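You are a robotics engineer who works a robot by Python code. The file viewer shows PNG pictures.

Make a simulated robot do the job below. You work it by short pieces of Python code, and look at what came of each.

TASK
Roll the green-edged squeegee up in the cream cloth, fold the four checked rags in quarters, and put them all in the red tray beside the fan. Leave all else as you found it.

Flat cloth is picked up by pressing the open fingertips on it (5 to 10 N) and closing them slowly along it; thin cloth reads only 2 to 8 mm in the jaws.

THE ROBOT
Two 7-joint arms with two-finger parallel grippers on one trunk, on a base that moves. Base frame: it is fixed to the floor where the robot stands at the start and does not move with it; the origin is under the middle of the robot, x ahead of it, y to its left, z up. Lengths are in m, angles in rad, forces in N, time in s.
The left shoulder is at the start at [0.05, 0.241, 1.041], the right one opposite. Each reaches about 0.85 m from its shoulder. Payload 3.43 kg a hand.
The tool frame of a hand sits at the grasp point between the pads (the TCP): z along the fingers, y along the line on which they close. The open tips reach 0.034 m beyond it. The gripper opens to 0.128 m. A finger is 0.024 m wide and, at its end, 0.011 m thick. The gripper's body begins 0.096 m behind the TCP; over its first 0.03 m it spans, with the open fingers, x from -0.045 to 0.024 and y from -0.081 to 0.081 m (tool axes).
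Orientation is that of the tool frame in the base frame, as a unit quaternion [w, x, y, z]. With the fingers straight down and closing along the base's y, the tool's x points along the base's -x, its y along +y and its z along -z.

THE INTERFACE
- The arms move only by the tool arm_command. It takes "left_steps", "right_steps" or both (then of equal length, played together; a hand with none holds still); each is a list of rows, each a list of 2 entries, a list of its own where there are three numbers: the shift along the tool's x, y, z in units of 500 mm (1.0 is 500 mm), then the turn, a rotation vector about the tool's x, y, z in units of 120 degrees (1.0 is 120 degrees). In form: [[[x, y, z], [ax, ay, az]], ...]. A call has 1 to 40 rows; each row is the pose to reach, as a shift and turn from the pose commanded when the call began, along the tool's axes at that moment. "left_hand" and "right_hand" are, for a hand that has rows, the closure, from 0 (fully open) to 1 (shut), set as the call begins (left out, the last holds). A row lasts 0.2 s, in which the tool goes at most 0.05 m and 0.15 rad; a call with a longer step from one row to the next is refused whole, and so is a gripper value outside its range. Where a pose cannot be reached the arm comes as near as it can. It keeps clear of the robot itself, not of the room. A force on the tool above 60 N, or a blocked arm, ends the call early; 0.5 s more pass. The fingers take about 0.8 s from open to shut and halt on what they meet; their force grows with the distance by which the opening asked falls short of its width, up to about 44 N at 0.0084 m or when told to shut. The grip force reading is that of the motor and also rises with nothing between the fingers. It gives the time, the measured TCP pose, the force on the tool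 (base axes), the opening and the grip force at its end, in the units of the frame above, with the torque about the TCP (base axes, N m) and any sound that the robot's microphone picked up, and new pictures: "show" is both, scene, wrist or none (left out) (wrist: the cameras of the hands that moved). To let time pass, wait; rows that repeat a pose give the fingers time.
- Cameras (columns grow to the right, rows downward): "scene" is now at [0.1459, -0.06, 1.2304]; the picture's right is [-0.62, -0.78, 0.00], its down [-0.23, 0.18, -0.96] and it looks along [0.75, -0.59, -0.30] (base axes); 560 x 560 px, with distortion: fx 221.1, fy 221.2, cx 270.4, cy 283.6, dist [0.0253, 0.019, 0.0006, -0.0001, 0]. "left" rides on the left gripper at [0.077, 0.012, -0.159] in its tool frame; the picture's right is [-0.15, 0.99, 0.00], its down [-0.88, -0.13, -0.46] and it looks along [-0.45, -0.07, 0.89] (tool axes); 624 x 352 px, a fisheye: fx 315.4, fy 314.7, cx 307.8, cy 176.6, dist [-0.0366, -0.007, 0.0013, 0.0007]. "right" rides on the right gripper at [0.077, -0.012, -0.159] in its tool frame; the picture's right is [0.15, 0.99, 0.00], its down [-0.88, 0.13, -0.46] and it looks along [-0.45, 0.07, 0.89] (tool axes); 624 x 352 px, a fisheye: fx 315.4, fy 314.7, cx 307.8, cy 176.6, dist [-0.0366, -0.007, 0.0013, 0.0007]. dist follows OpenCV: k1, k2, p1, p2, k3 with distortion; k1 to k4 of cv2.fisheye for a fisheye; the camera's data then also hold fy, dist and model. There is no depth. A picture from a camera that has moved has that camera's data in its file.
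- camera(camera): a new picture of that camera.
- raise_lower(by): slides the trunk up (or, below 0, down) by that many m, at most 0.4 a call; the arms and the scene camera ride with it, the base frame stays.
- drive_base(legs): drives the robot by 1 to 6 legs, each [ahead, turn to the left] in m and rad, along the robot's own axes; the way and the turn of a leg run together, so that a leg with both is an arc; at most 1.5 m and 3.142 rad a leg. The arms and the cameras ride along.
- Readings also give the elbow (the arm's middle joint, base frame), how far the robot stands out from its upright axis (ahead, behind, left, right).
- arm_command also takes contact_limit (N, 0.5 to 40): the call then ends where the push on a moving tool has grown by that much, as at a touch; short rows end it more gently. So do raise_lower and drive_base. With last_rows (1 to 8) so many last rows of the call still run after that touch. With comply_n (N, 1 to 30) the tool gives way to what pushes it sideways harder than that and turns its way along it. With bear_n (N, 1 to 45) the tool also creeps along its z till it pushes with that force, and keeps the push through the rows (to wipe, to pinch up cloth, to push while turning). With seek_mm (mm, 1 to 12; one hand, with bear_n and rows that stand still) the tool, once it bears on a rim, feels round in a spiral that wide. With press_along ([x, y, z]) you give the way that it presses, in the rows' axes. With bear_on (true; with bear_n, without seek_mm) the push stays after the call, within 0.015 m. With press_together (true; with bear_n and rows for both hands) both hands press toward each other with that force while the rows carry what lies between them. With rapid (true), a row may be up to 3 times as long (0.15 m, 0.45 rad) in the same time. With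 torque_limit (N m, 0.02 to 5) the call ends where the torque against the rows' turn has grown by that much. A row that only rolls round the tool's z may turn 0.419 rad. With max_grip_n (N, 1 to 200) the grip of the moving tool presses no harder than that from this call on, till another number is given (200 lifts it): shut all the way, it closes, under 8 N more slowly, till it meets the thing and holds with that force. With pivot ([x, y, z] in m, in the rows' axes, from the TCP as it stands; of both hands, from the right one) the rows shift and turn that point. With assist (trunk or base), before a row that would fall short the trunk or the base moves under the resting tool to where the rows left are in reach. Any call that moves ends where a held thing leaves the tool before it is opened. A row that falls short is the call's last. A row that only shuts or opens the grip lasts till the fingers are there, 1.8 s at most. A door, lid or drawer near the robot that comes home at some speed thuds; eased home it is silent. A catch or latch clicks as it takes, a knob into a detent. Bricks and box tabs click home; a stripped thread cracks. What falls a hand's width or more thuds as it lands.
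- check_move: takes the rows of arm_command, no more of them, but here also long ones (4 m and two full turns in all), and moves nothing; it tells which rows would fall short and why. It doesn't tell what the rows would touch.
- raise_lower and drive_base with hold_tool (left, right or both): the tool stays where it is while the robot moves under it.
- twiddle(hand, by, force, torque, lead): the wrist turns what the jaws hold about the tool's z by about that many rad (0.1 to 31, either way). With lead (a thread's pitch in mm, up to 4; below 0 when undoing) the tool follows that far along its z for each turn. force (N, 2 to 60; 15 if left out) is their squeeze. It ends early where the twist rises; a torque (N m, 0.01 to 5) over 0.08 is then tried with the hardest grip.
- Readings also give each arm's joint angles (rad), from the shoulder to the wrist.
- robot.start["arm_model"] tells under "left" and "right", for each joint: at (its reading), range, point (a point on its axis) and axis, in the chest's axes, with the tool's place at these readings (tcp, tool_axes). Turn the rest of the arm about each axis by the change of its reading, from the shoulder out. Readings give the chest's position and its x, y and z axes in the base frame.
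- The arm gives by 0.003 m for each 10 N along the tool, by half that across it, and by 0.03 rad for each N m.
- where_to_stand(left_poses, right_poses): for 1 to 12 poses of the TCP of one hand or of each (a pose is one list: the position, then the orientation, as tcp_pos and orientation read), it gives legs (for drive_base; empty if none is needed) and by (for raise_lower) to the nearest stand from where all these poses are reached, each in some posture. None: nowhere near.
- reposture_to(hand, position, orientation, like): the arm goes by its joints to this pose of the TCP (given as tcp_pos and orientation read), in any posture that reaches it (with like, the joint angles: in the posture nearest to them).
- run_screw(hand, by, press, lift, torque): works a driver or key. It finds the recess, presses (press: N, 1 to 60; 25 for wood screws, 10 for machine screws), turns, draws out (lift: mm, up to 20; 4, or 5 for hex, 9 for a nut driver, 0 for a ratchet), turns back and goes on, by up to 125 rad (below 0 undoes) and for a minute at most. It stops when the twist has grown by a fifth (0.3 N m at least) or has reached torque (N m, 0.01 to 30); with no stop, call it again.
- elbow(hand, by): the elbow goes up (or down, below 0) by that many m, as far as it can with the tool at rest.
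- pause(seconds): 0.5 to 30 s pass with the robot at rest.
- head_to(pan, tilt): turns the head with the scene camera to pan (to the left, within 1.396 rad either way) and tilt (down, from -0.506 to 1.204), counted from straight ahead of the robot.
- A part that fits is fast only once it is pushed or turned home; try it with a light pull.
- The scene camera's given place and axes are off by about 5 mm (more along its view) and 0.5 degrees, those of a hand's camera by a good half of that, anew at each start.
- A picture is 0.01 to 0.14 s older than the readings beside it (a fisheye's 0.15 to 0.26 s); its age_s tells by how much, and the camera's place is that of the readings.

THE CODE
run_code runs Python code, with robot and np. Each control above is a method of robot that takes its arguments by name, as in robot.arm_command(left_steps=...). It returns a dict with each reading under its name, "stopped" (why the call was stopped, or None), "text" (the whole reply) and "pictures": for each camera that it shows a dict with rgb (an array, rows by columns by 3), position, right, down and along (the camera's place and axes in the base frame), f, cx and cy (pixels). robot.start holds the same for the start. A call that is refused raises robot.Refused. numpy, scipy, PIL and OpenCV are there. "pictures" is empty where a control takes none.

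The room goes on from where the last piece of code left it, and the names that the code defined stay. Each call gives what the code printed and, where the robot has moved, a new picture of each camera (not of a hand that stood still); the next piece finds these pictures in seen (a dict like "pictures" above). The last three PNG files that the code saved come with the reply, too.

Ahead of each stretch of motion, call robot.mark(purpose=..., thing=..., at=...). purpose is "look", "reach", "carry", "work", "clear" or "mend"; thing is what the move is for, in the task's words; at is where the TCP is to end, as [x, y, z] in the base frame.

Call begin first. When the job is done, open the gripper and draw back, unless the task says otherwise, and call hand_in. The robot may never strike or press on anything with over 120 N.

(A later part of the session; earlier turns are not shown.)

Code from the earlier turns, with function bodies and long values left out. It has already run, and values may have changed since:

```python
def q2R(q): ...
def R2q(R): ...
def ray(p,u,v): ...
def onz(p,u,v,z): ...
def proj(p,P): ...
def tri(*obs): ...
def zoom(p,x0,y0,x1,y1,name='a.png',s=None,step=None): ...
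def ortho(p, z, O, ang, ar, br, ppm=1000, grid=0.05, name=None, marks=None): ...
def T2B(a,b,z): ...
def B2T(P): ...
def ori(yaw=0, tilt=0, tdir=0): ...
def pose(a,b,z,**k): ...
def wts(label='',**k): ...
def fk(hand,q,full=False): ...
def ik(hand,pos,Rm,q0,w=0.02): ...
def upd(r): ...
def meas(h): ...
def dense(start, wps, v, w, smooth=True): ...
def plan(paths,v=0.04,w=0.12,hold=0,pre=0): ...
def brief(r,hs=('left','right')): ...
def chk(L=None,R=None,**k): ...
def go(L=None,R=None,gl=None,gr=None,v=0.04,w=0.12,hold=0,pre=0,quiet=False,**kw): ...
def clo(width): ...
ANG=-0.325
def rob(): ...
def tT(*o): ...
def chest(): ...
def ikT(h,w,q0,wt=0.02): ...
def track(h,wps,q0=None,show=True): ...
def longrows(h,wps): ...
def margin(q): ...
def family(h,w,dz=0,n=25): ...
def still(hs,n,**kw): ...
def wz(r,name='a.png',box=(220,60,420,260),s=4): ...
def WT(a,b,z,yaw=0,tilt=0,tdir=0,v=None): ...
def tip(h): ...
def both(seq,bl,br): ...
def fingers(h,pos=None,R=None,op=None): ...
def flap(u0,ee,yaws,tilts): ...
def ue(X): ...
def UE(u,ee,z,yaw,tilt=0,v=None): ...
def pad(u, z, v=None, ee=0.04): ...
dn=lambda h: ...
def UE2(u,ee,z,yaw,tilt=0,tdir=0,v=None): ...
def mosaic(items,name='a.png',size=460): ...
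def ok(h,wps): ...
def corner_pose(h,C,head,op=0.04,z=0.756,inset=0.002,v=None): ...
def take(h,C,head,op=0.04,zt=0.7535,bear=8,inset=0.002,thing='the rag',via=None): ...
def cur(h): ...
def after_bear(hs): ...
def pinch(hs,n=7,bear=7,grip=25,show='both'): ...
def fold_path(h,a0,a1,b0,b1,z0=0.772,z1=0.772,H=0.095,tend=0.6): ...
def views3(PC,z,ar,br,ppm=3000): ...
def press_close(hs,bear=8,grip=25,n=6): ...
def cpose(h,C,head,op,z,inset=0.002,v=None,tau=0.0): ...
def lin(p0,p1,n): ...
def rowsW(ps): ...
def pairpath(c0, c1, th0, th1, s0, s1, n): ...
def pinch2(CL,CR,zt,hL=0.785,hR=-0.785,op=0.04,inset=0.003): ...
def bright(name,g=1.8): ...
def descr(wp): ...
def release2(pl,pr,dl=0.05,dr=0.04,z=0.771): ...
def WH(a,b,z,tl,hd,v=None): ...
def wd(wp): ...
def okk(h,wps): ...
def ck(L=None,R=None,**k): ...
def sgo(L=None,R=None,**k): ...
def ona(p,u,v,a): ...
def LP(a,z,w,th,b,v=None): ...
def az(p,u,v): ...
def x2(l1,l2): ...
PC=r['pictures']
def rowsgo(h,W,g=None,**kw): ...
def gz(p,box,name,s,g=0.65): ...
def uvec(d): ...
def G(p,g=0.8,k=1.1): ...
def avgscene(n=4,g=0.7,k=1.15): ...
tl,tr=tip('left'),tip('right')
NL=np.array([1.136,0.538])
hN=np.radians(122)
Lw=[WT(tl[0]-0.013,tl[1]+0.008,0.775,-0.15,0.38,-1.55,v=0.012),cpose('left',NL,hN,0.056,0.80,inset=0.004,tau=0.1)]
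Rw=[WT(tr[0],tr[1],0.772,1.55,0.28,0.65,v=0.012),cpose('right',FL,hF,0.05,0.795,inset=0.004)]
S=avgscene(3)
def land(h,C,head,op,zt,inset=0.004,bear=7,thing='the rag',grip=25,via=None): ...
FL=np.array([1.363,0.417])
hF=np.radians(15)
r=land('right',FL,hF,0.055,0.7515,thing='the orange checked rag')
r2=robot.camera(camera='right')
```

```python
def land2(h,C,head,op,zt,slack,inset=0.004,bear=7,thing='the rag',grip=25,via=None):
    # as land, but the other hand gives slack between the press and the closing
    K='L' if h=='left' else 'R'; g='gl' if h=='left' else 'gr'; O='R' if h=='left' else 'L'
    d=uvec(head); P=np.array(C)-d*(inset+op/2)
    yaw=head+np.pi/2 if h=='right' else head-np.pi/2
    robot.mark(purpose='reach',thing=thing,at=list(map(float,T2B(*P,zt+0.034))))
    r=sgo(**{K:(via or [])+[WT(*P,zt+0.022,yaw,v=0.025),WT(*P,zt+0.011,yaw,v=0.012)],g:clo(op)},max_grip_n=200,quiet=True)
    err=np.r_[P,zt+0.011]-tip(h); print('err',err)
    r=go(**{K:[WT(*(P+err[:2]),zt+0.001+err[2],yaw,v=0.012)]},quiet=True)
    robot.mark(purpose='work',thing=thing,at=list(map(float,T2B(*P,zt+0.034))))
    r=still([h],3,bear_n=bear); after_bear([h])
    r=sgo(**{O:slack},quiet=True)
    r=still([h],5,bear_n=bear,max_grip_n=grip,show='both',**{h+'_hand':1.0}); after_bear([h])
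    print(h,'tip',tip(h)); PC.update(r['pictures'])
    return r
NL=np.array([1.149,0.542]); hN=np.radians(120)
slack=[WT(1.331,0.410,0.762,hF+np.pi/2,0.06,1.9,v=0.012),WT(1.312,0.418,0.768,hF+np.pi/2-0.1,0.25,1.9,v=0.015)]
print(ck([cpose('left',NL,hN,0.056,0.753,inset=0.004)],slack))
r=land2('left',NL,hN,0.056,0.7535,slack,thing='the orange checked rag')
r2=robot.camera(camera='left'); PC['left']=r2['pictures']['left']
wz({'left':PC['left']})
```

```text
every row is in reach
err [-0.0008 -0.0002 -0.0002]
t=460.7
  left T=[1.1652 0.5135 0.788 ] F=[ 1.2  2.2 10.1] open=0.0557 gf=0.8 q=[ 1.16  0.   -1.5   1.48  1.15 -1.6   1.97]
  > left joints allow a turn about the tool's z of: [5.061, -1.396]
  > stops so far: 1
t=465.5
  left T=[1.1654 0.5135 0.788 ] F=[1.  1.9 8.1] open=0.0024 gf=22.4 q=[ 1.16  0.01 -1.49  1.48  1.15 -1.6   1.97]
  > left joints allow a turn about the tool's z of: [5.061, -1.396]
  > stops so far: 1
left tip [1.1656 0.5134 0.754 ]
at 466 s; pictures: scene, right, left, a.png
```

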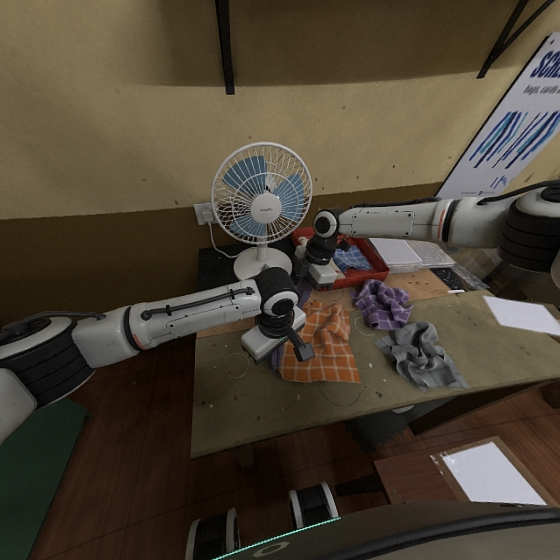

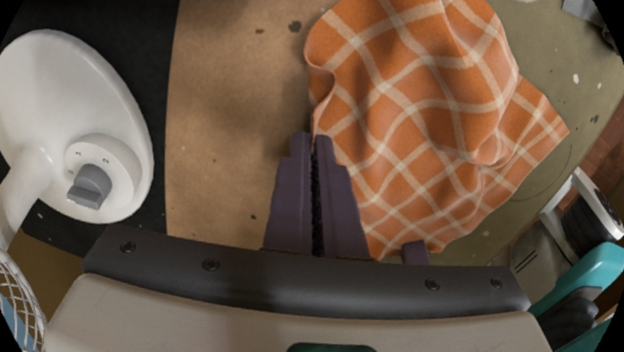

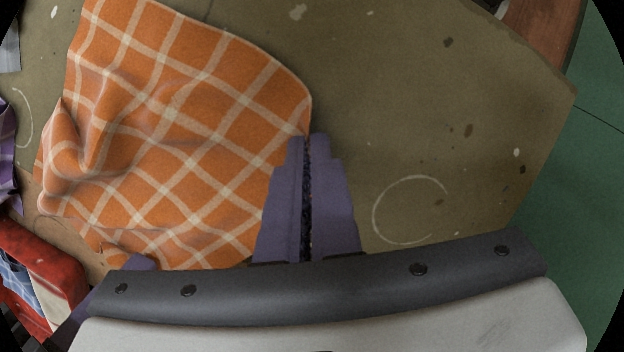

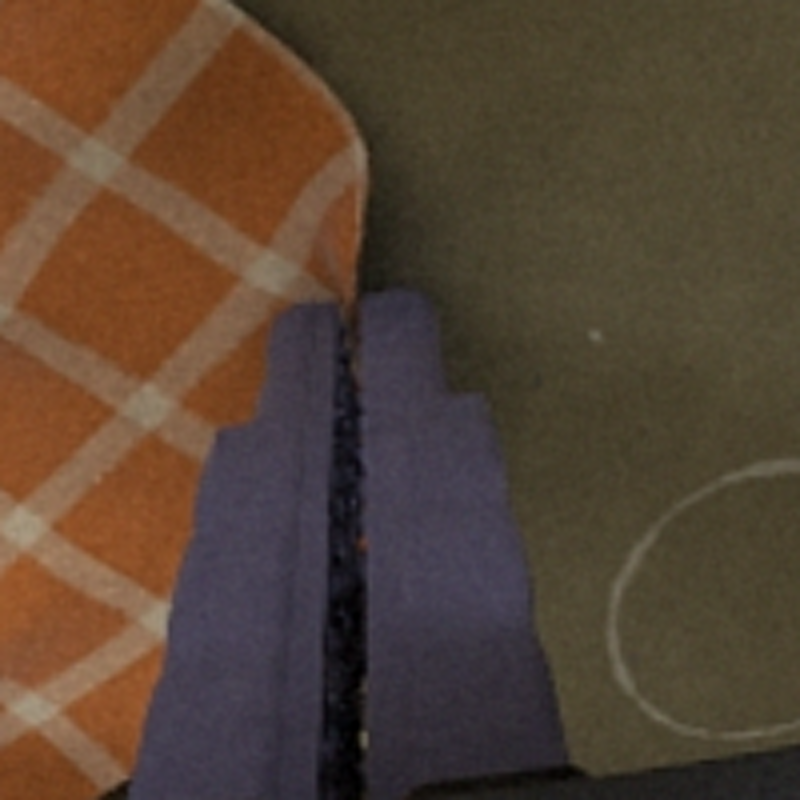

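```python
def pair(a,bc,z,d,yaw,tilt,td,v=None):
    # td: heading of the right hand's lean (mirrored for the left)
    return WT(a,bc+d/2,z,-yaw,tilt,-td,v=v),WT(a,bc-d/2,z,yaw,tilt,td,v=v)
def pairs(lst):
    L=[];R=[]
    for x in lst:
        l,r_=pair(*x); L.append(l);R.append(r_)
    return L,R
def mid1():
    return [WT(1.17,0.55,0.83,0.1,0.2,-1.1)],[WT(1.26,0.405,0.83,1.45,0.3,1.8)]
import re
def short(t): return re.sub(r'\s+',' ',t)[:330]
for a,bc,z,yaw,tilt,td in [(1.0,0.585,0.98,1.3,0.15,1.571),(1.0,0.585,0.98,1.571,0.3,2.4),(1.0,0.585,0.95,1.571,0.2,1.571),(1.0,0.55,0.98,1.3,0.5,1.571),(1.0,0.55,0.98,1.3,0.9,1.9),(1.04,0.55,0.98,1.3,0.5,1.9),(1.08,0.52,1.0,1.2,0.5,1.571),(1.10,0.5,1.0,1.2,0.6,1.571)]:
    L0,R0=mid1(); L,R=pairs([(1.15,0.5,0.93,0.172,1.15,0.45,1.571),(a,bc,z,0.172,yaw,tilt,td)])
    c=robot.check_move(left_steps=longrows('left',L0+L),right_steps=longrows('right',R0+R))
    print((a,bc,z,yaw,tilt,td),short(c['text']))
```

```text
(1.0, 0.585, 0.98, 1.3, 0.15, 1.571) every row is in reach
(1.0, 0.585, 0.98, 1.571, 0.3, 2.4) every row is in reach
(1.0, 0.585, 0.95, 1.571, 0.2, 1.571) left hand would fall short: row 3 (row 3: joint 4 at its end (1 is at the shoulder); short by 0.015 m and 0.035 rad; the last pose is in reach with the trunk moved by -0.05 m; with assist the robot looks for a place from which the rows are in reach) right hand would fall short: row 3 (row 3: joint 4 at its end (1 is at the shoul
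(1.0, 0.55, 0.98, 1.3, 0.5, 1.571) left hand would fall short: row 3 (row 3: joint 4 at its end (1 is at the shoulder); short by 0.032 m and 0.035 rad; the last pose is in reach with the trunk moved by -0.1 m; with assist the robot looks for a place from which the rows are in reach) right hand would fall short: row 3 (row 3: joint 4 at its end (1 is at the should
(1.0, 0.55, 0.98, 1.3, 0.9, 1.9) every row is in reach
(1.04, 0.55, 0.98, 1.3, 0.5, 1.9) every row is in reach
(1.08, 0.52, 1.0, 1.2, 0.5, 1.571) every row is in reach
(1.1, 0.5, 1.0, 1.2, 0.6, 1.571) every row is in reach
at 466 s; pictures: scene
```

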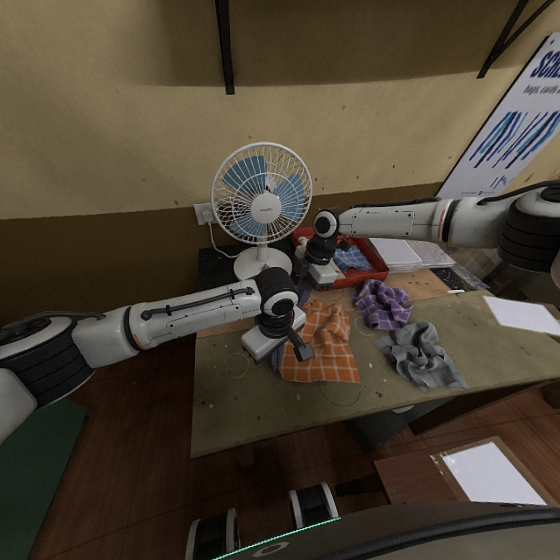

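```python
def okboth(L,R):
    c=robot.check_move(left_steps=longrows('left',L),right_steps=longrows('right',R)); return short(c['text'])
D=0.172
L0=[WT(1.166,0.516,0.775,0.52,0.05,-1.1,v=0.015),WT(1.165,0.555,0.84,-0.05,0.25,-1.3,v=0.035)]
R0=[WT(1.305,0.418,0.785,1.72,0.26,1.9,v=0.015),WT(1.25,0.408,0.84,1.5,0.35,1.8,v=0.035)]
up=[(1.14,0.515,0.93,D,1.2,0.5,1.75,0.04),(1.06,0.54,0.99,D,1.3,0.55,2.0,0.035),(0.995,0.55,0.99,D,1.35,0.6,2.2,0.025)]
dn=[(1.0,0.55,0.94,D,1.35,0.6,2.2,0.025),(1.035,0.545,0.865,D,1.25,0.55,2.2,0.03),(1.11,0.535,0.81,D,1.05,0.45,2.2,0.035),(1.20,0.53,0.785,D,0.9,0.33,2.2,0.035),(1.275,0.53,0.778,D,0.85,0.22,2.2,0.03)]
L1,R1=pairs(up);L2,R2=pairs(dn)
print(okboth(L0+L1+L2,R0+R1+R2))
print(ck(L0+L1,R0+R1))
print(len(plan({'left':L0+L1,'right':R0+R1})[0]['left_steps']))
rows,poses=plan({'left':L0+L1,'right':R0+R1})
def tips_of(poses,h): return np.array([B2T(p+0.034*R.apply([0,0,1])) for p,R in zip(*poses[h])])
print(np.round(np.linalg.norm(tips_of(poses,'left')-tips_of(poses,'right'),axis=1),3))
```

```text
every row is in reach
every row is in reach
23
[0.174 0.171 0.168 0.166 0.166 0.167 0.169 0.168 0.166 0.165 0.164 0.164 0.164 0.165 0.167 0.169 0.172 0.172 0.172 0.172 0.172 0.172 0.172]
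at 466 s; pictures: scene
```

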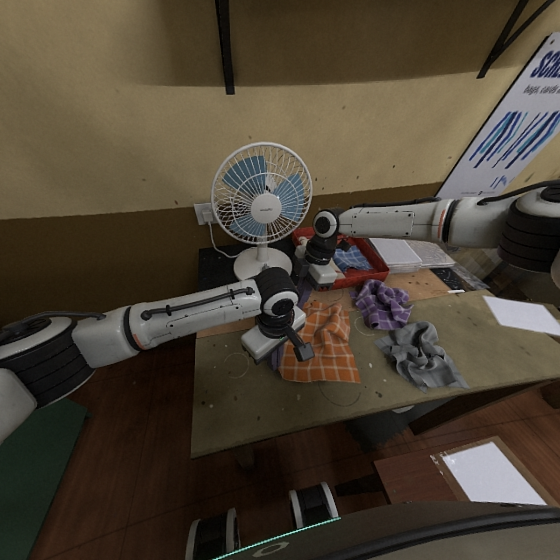

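```python
robot.mark(purpose='work',thing='the orange checked rag',at=list(map(float,T2B(1.005,0.45,1.02))))
r=sgo(L0+L1,R0+R1,hold=2,show='both')
PC.update(r['pictures'])
S=avgscene(2); zoom(S,130,300,430,560,'a.png',s=4)
```

```text
t=470.7
  left T=[1.0065 0.6508 1.0197] F=[ 1.6 -1.  -0.5] open=0.0024 gf=22.3 q=[ 1.31  0.77 -1.    2.34  2.06 -1.49  0.25]
  right T=[1.0043 0.4462 1.0169] F=[-0.1 -0.3 -1.7] open=0.0026 gf=21.8 q=[ 2.08  1.17 -1.84  2.38  2.38 -1.27 -0.26]
  > left joints allow a turn about the tool's z of: [3.316, -3.491]
  > right joints allow a turn about the tool's z of: [3.491, -2.793]
  > stops so far: 1
at 472 s; pictures: scene, right, left, a.png
```

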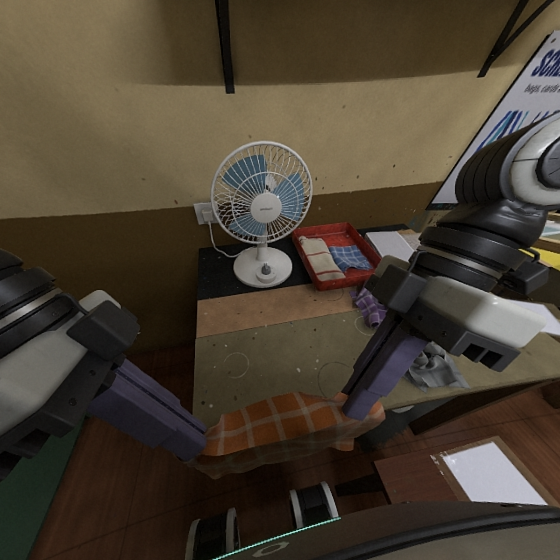

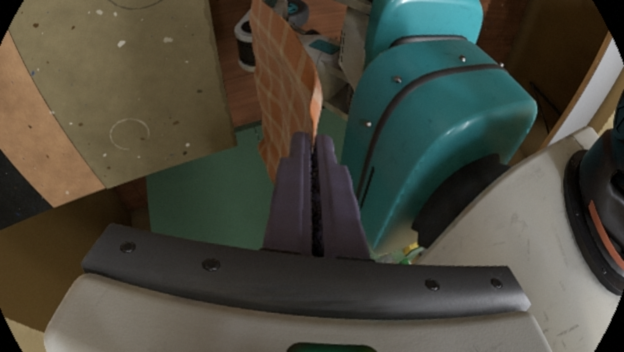

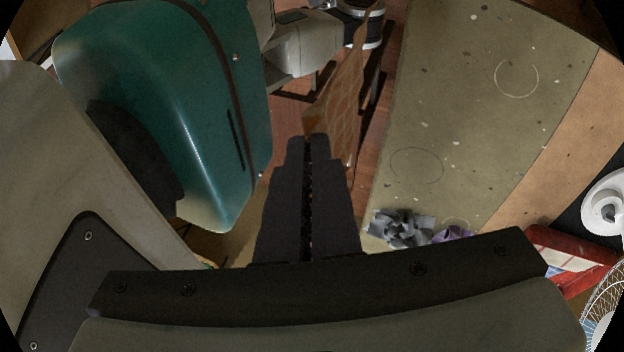

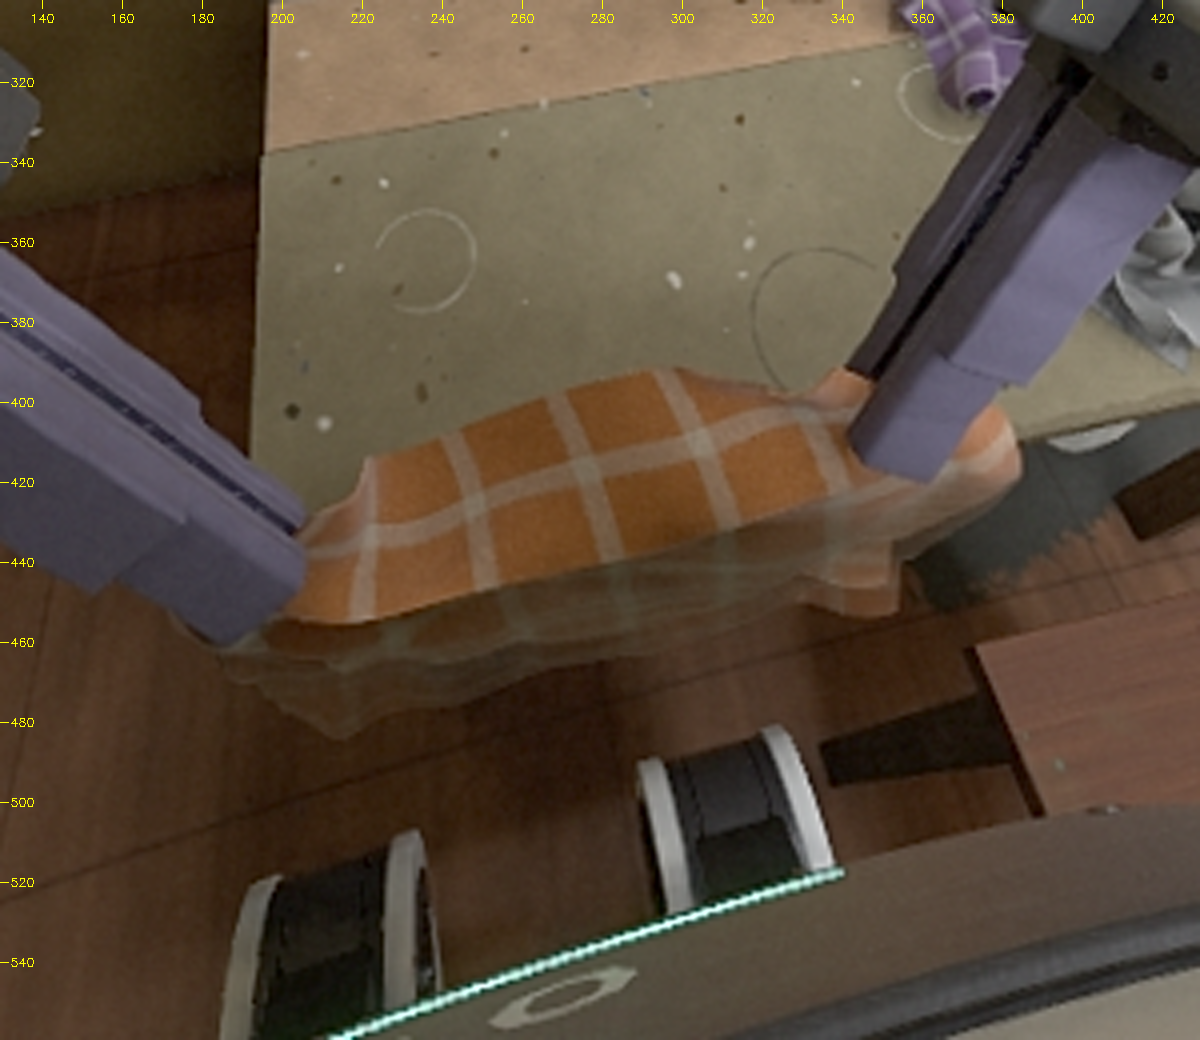

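```python
robot.mark(purpose='work',thing='the orange checked rag',at=list(map(float,T2B(1.28,0.44,0.81))))
r=sgo(L2,R2,hold=1,show='both')
PC.update(r['pictures'])
S=avgscene(3)
ortho(S,0.755,(0,0),ANG,(1.0,1.36),(0.34,0.72),2800,0.02,'a.png')
print(tip('left'),tip('right'))
```

```text
t=476.9
  left T=[1.2786 0.6227 0.8117] F=[0.5 0.  0.6] open=0.0024 gf=22.0 q=[ 1.24  0.27 -1.37  1.24  1.45 -1.5   0.08]
  right T=[1.278  0.4376 0.8097] F=[-2.1  1.4 -1. ] open=0.0026 gf=22.0 q=[ 1.67  0.51 -2.08  1.38  2.   -1.1  -0.14]
  > left joints allow a turn about the tool's z of: [2.967, -2.967]
  > right joints allow a turn about the tool's z of: [3.316, -2.793]
  > stops so far: 1
[1.2742 0.6168 0.7785] [1.2737 0.4437 0.7765]
at 477 s; pictures: scene, right, left, a.png
```

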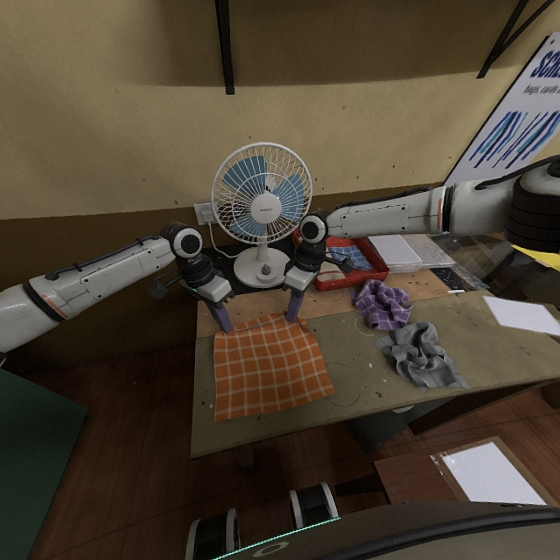

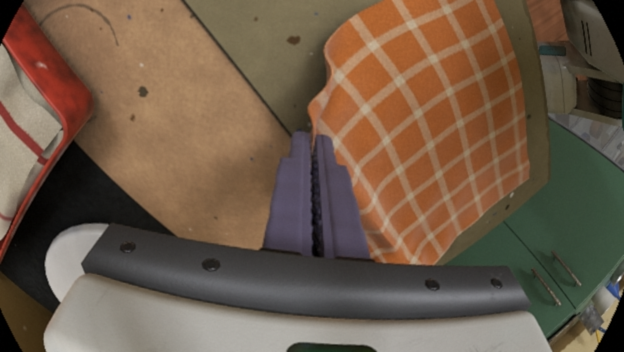

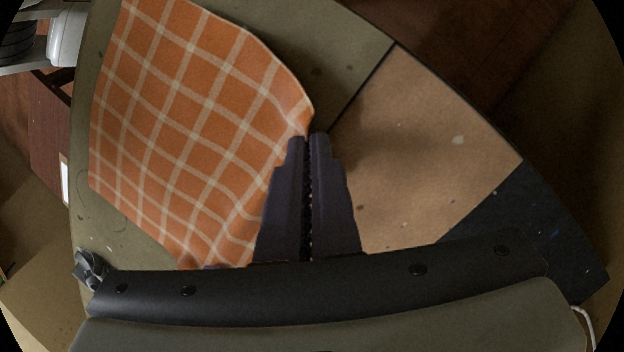

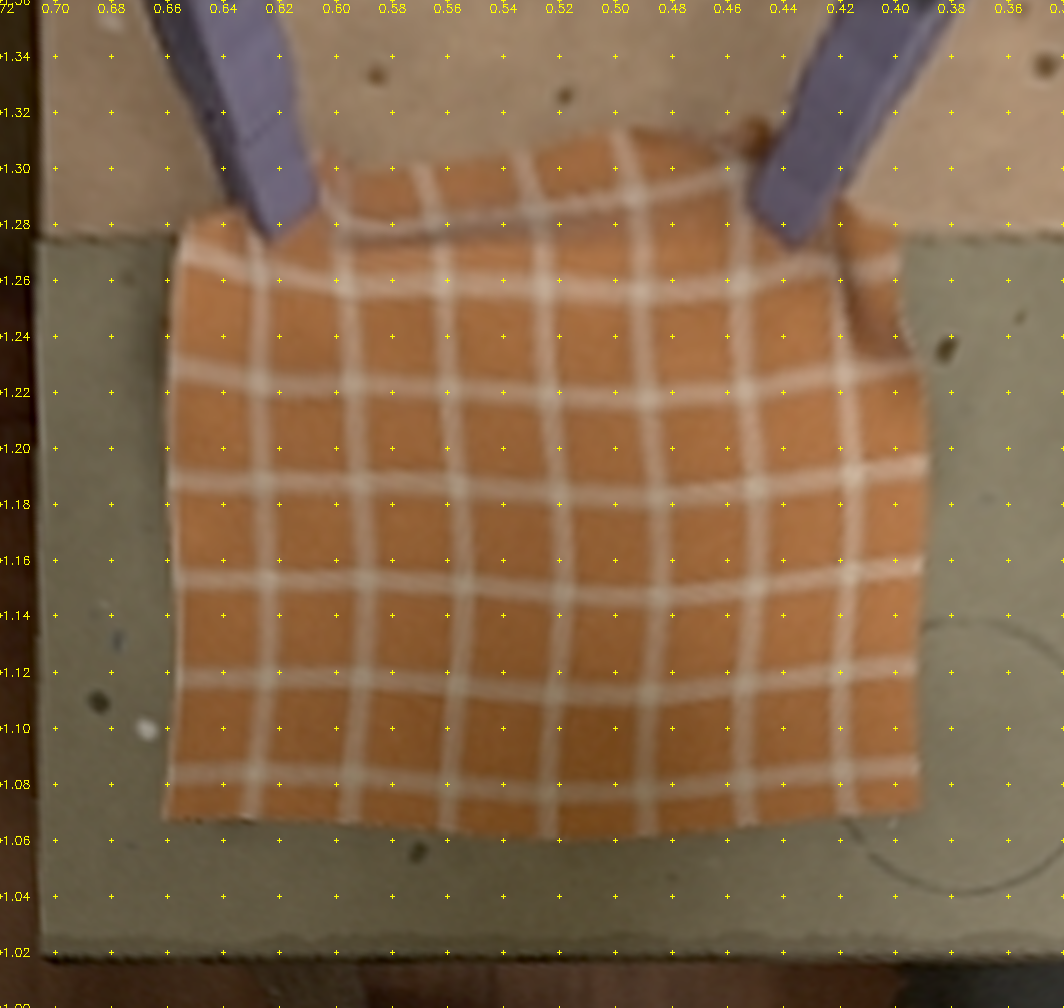

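```python
FLp=fold_path('left',1.274,1.109,0.617,0.617,0.778,0.772,0.07,0.55)
FRp=fold_path('right',1.274,1.115,0.444,0.444,0.777,0.772,0.07,0.55)
print(okboth(FLp,FRp))
robot.mark(purpose='work',thing='the orange checked rag',at=list(map(float,T2B(1.10,0.43,0.80))))
r=sgo(FLp[:5],FRp[:5],v=0.025,hold=1,show='both')
PC.update(r['pictures'])
S=avgscene(3)
ortho(S,0.755,(0,0),ANG,(1.0,1.30),(0.34,0.72),2800,0.02,'a.png')
print(tip('left'),tip('right'))
```

```text
every row is in reach
t=480.8
  left T=[1.1049 0.633  0.8283] F=[-0.4  0.2  1. ] open=0.0024 gf=22.1 q=[ 0.88  0.82 -1.41  2.42  0.67 -1.18 -0.59]
  right T=[1.1103 0.427  0.826 ] F=[-0.6 -1.6  0. ] open=0.0026 gf=22.2 q=[ 1.45  1.28 -2.02  2.45  0.85 -0.68 -0.76]
  > left joints allow a turn about the tool's z of: [3.491, -4.538]
  > right joints allow a turn about the tool's z of: [3.84, -2.443]
  > stops so far: 1
[1.1156 0.6173 0.8001] [1.121  0.4429 0.7979]
at 481 s; pictures: scene, right, left, a.png
```

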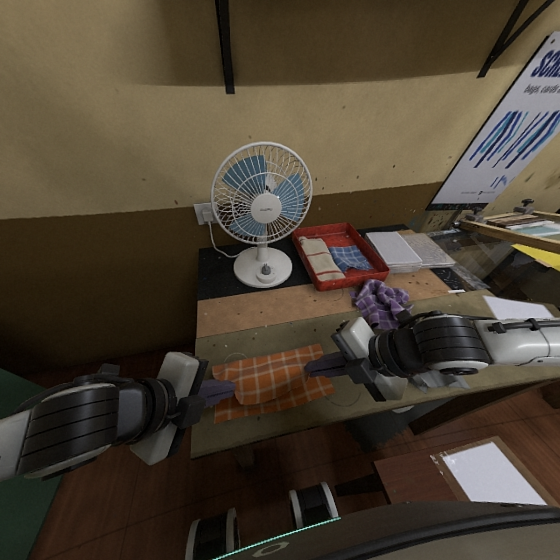

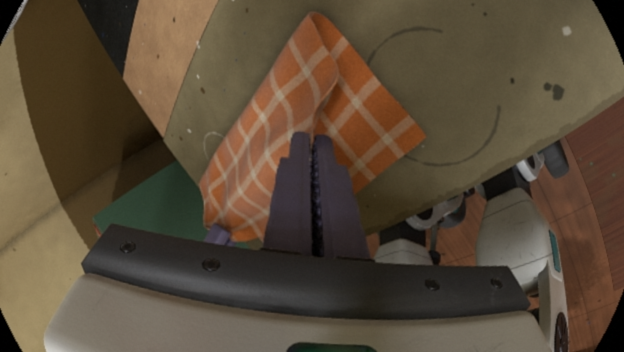

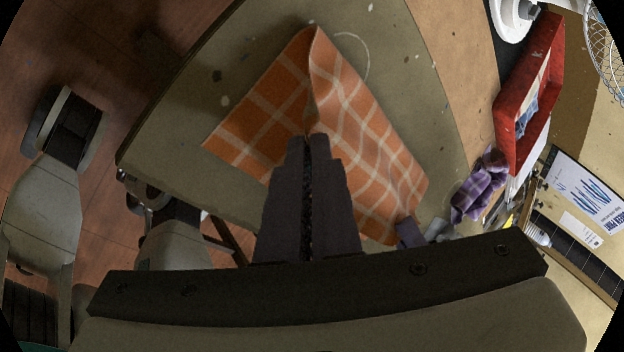

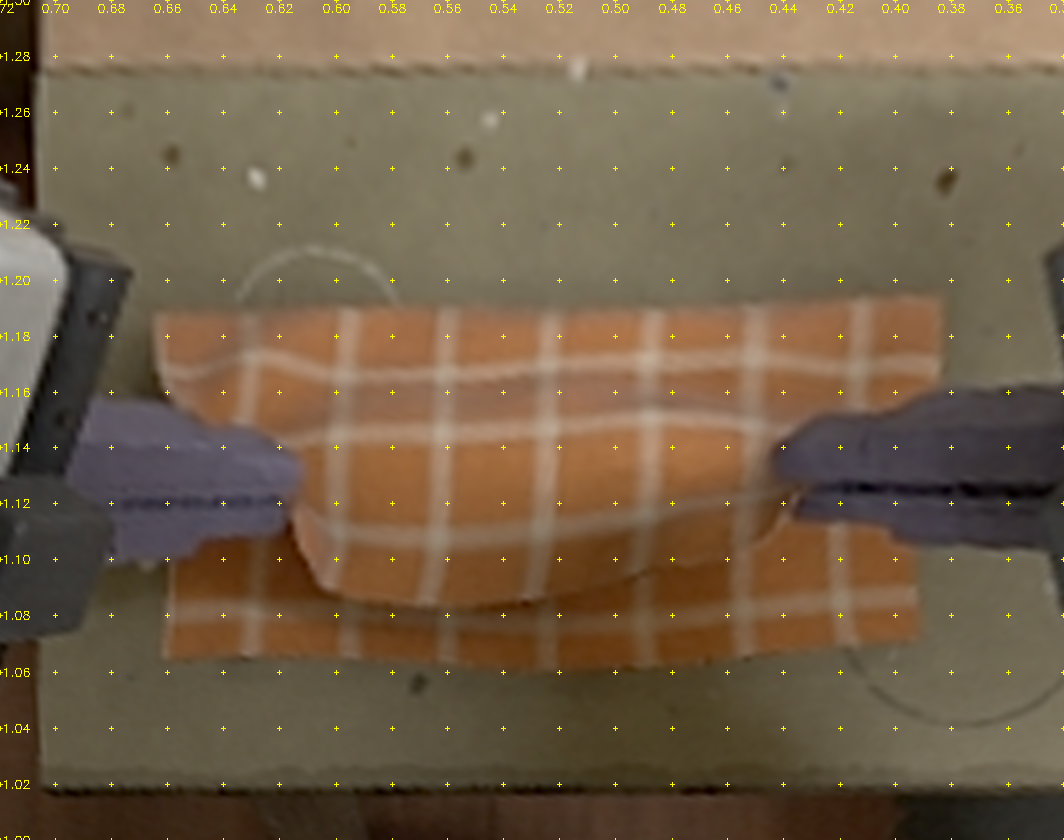

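```python
Lw=[WT(1.104,0.618,0.794,-2.27,0.57,-0.87,v=0.012),WT(1.109,0.618,0.772,-2.356,0.55,-0.785,v=0.012)]
Rw=[WT(1.109,0.443,0.794,2.27,0.57,0.87,v=0.012),WT(1.115,0.443,0.773,2.356,0.55,0.785,v=0.012)]
r=sgo(Lw,Rw,hold=1,show='both')
PC.update(r['pictures'])
S=avgscene(3)
ortho(S,0.755,(0,0),ANG,(1.0,1.30),(0.34,0.72),2800,0.02,'a.png')
print(tip('left'),tip('right'))
```

```text
t=482.3
  left T=[1.095  0.631  0.8017] F=[ 0.9 -0.5  2.3] open=0.0024 gf=22.5 q=[ 0.87  0.72 -1.54  2.41  0.48 -1.32 -0.67]
  right T=[1.1012 0.4296 0.8008] F=[-1.4  0.3 -0.6] open=0.0026 gf=22.6 q=[ 1.35  1.18 -2.04  2.48  0.53 -0.83 -0.71]
  > left joints allow a turn about the tool's z of: [3.491, -3.84]
  > right joints allow a turn about the tool's z of: [4.014, -2.618]
  > stops so far: 1
[1.1077 0.6186 0.7727] [1.1137 0.4424 0.7719]
at 482 s; pictures: scene, right, left, a.png
```

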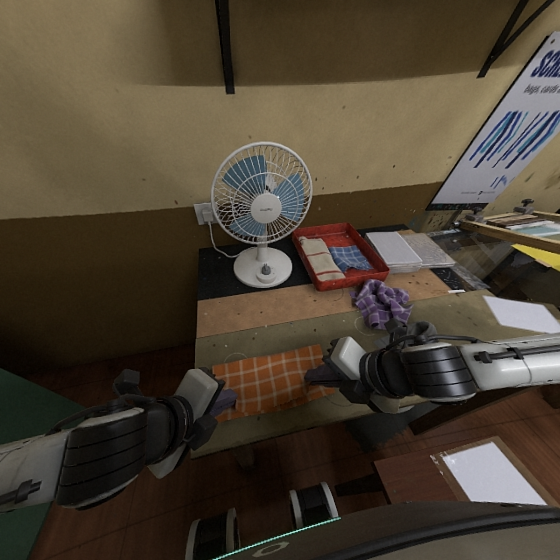

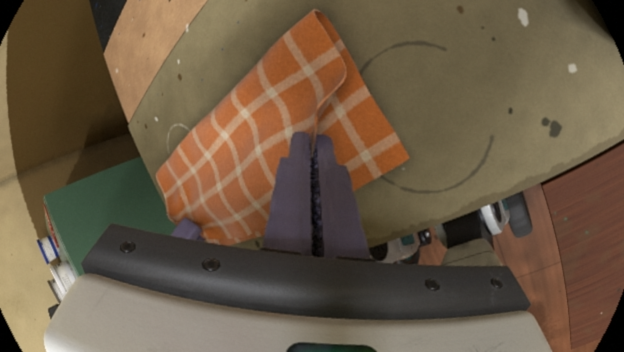

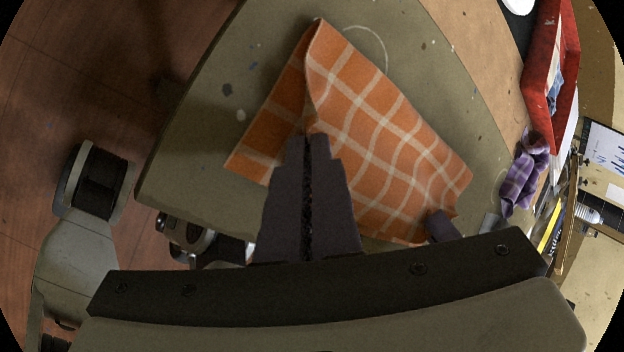

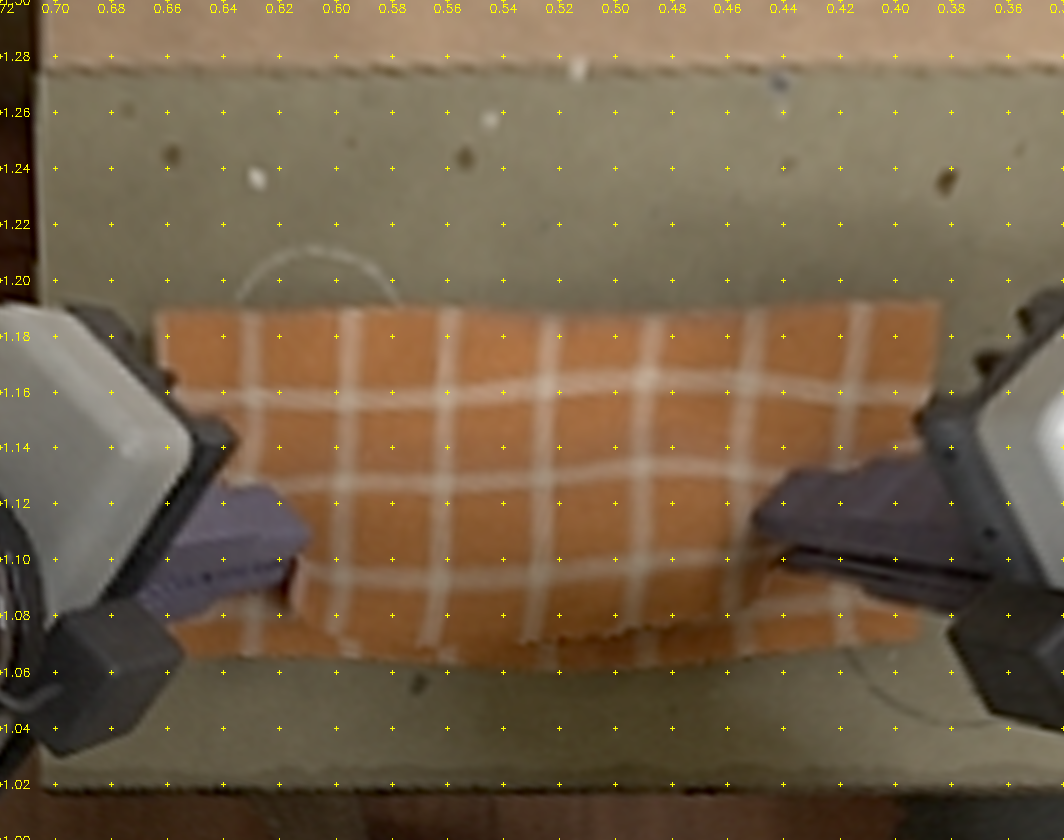

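```python
pl=(1.107,0.618); pr=(1.111,0.443)
Lw=[WT(1.107-0.035,0.618+0.035,0.771,-2.356,0.55,-0.785,v=0.014),WT(1.066,0.668,0.79,-2.3,0.42,-0.9,v=0.02),WT(1.09,0.70,0.83,-2.0,0.25,-1.3,v=0.03)]
Rw=[WT(1.111-0.035,0.443-0.035,0.771,2.356,0.55,0.785,v=0.014),WT(1.072,0.395,0.79,2.3,0.42,0.9,v=0.02),WT(1.10,0.40,0.83,1.9,0.25,1.3,v=0.03)]
print(ck(Lw,Rw))
```

```text
left hand would fall short: row 4, 5, 6, 7 (row 4: joint 4 at its end (1 is at the shoulder); short by 0.013 m and 0.0 rad; another posture of the arm reaches the last pose; with assist the robot looks for a place from which the rows are in reach)
right hand would fall short: row 2, 3, 4, 5, 6, 7 (row 2: joint 4 at its end (1 is at the shoulder); short by 0.004 m and 0.0 rad; another posture of the arm reaches the last pose; with assist the robot looks for a place from which the rows are in reach)
at 482 s; pictures: scene
```

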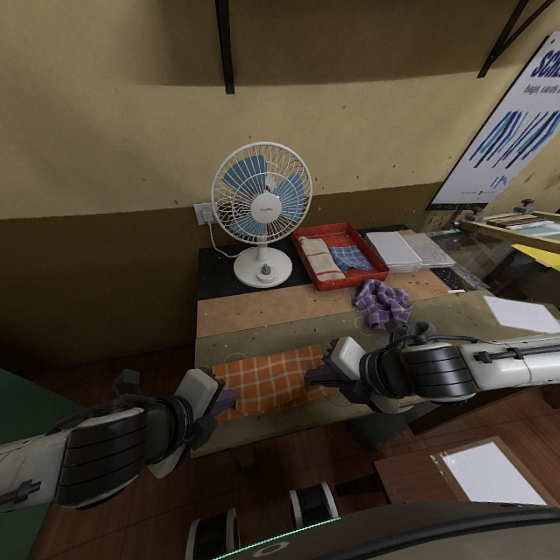

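```python
Lw=[WT(1.107-0.035,0.618+0.035,0.772,-2.3,0.5,-1.25,v=0.014),WT(1.066,0.668,0.79,-2.2,0.42,-1.5,v=0.02),WT(1.11,0.72,0.84,-1.8,0.3,-1.5,v=0.03)]
Rw=[WT(1.111-0.035,0.443-0.035,0.772,2.3,0.5,1.25,v=0.014),WT(1.070,0.395,0.79,2.2,0.42,1.5,v=0.02),WT(1.11,0.39,0.84,1.6,0.25,1.5,v=0.03)]
t=ck(Lw,Rw); print(t)
if 'every row' in t:
    robot.mark(purpose='clear',thing='the orange checked rag',at=list(map(float,T2B(1.11,0.385,0.87))))
    r=sgo(Lw,Rw,gl=clo(0.016),gr=clo(0.016),max_grip_n=200,pre=3,hold=1,show='both')
    PC.update(r['pictures'])
    S=avgscene(3)
    ortho(S,0.755,(0,0),ANG,(1.0,1.30),(0.34,0.72),2800,0.02,'a.png')
    ortho(G(PC['right']),0.757,(0,0),ANG,(1.0,1.30),(0.34,0.72),2800,0.02,'b.png')
```

```text
every row is in reach
t=490.7
  left T=[1.1081 0.7301 0.8739] F=[-0.6 -0.4  0.2] open=0.0165 gf=0.1 q=[ 1.16  1.01 -1.3   2.31  1.43 -1.36 -0.54]
  right T=[1.1079 0.3811 0.8719] F=[-1.  -0.7 -1.9] open=0.0156 gf=0.1 q=[ 1.79  1.18 -1.99  2.32  1.58 -1.12 -0.5 ]
  > left joints allow a turn about the tool's z of: [2.443, -3.491]
  > right joints allow a turn about the tool's z of: [3.491, -2.443]
  > stops so far: 1
at 491 s; pictures: scene, right, left, a.png, b.png
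```

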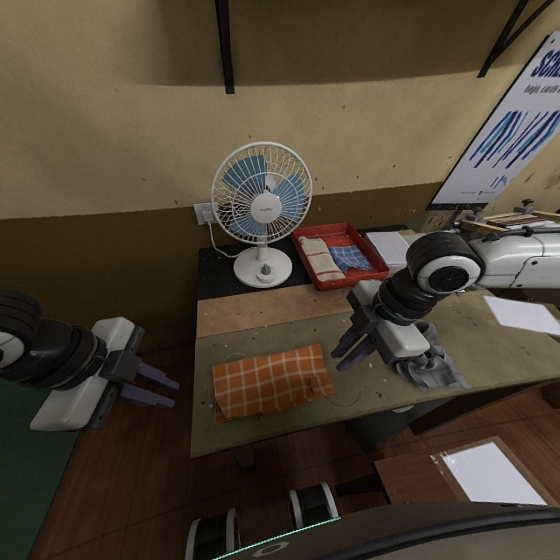

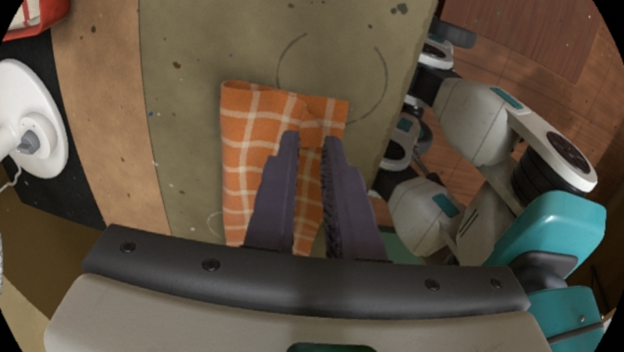

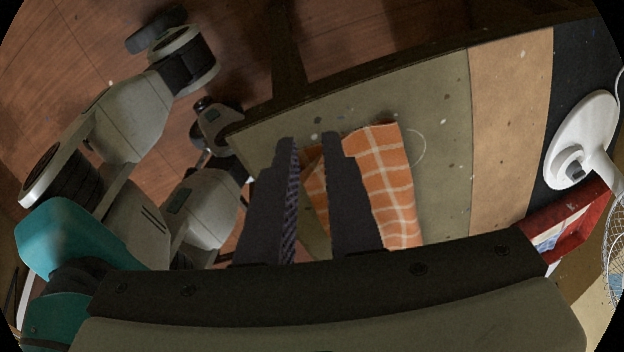

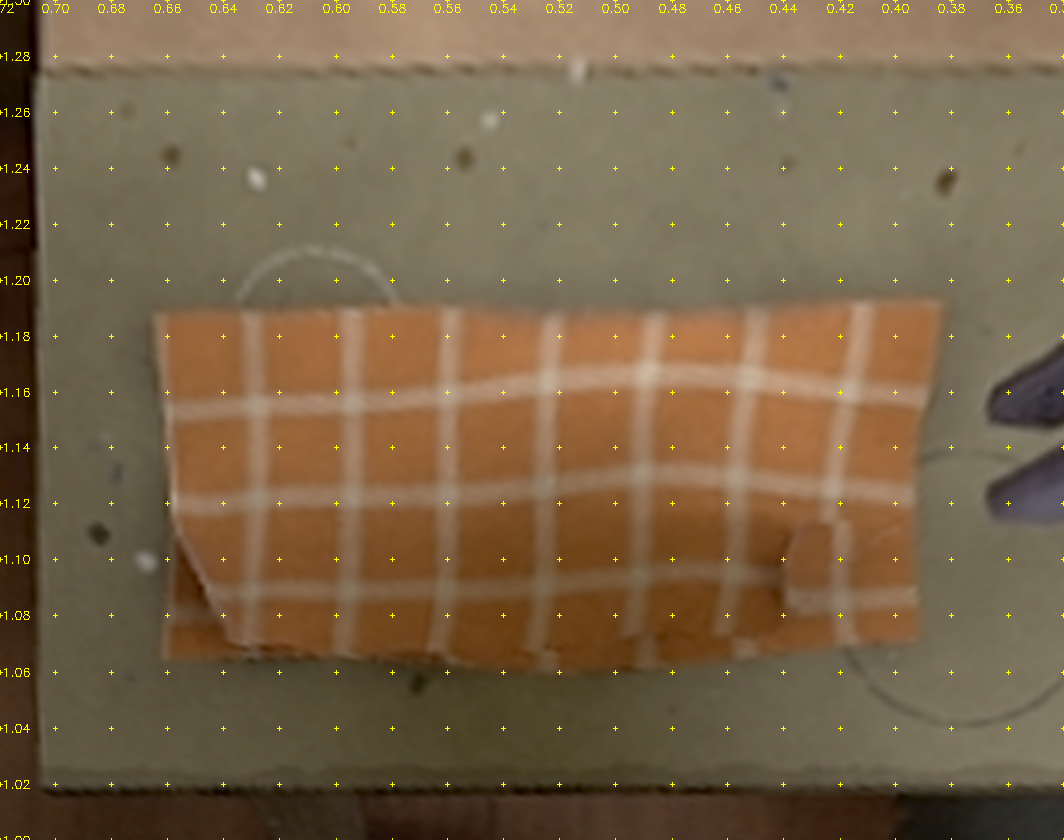

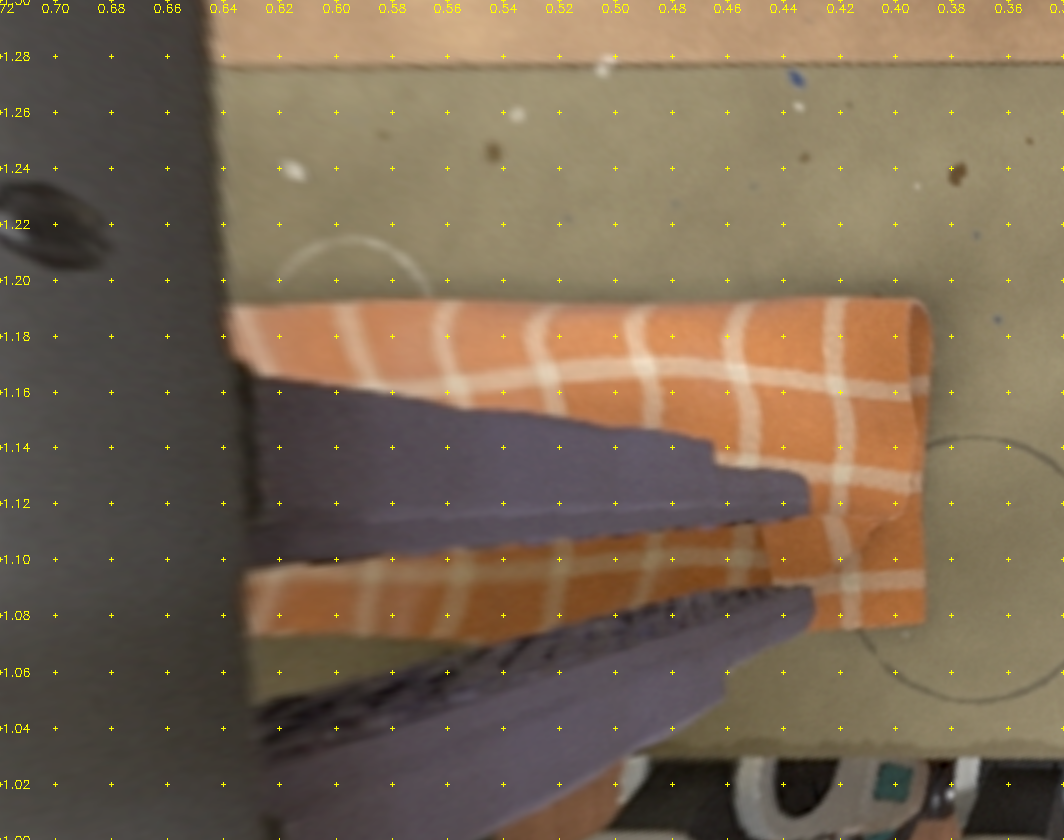

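```python
zoom(S,200,340,345,430,'a.png',s=9)
r=robot.camera(camera='left'); PC['left']=r['pictures']['left']
zoom(G(PC['left'],0.55,1.2),280,100,430,240,'b.png',s=7)
r=robot.camera(camera='right'); PC['right']=r['pictures']['right']
zoom(G(PC['right']),260,70,380,170,'c.png',s=9)
```

```text
at 491 s; pictures: a.png, b.png, c.png
```

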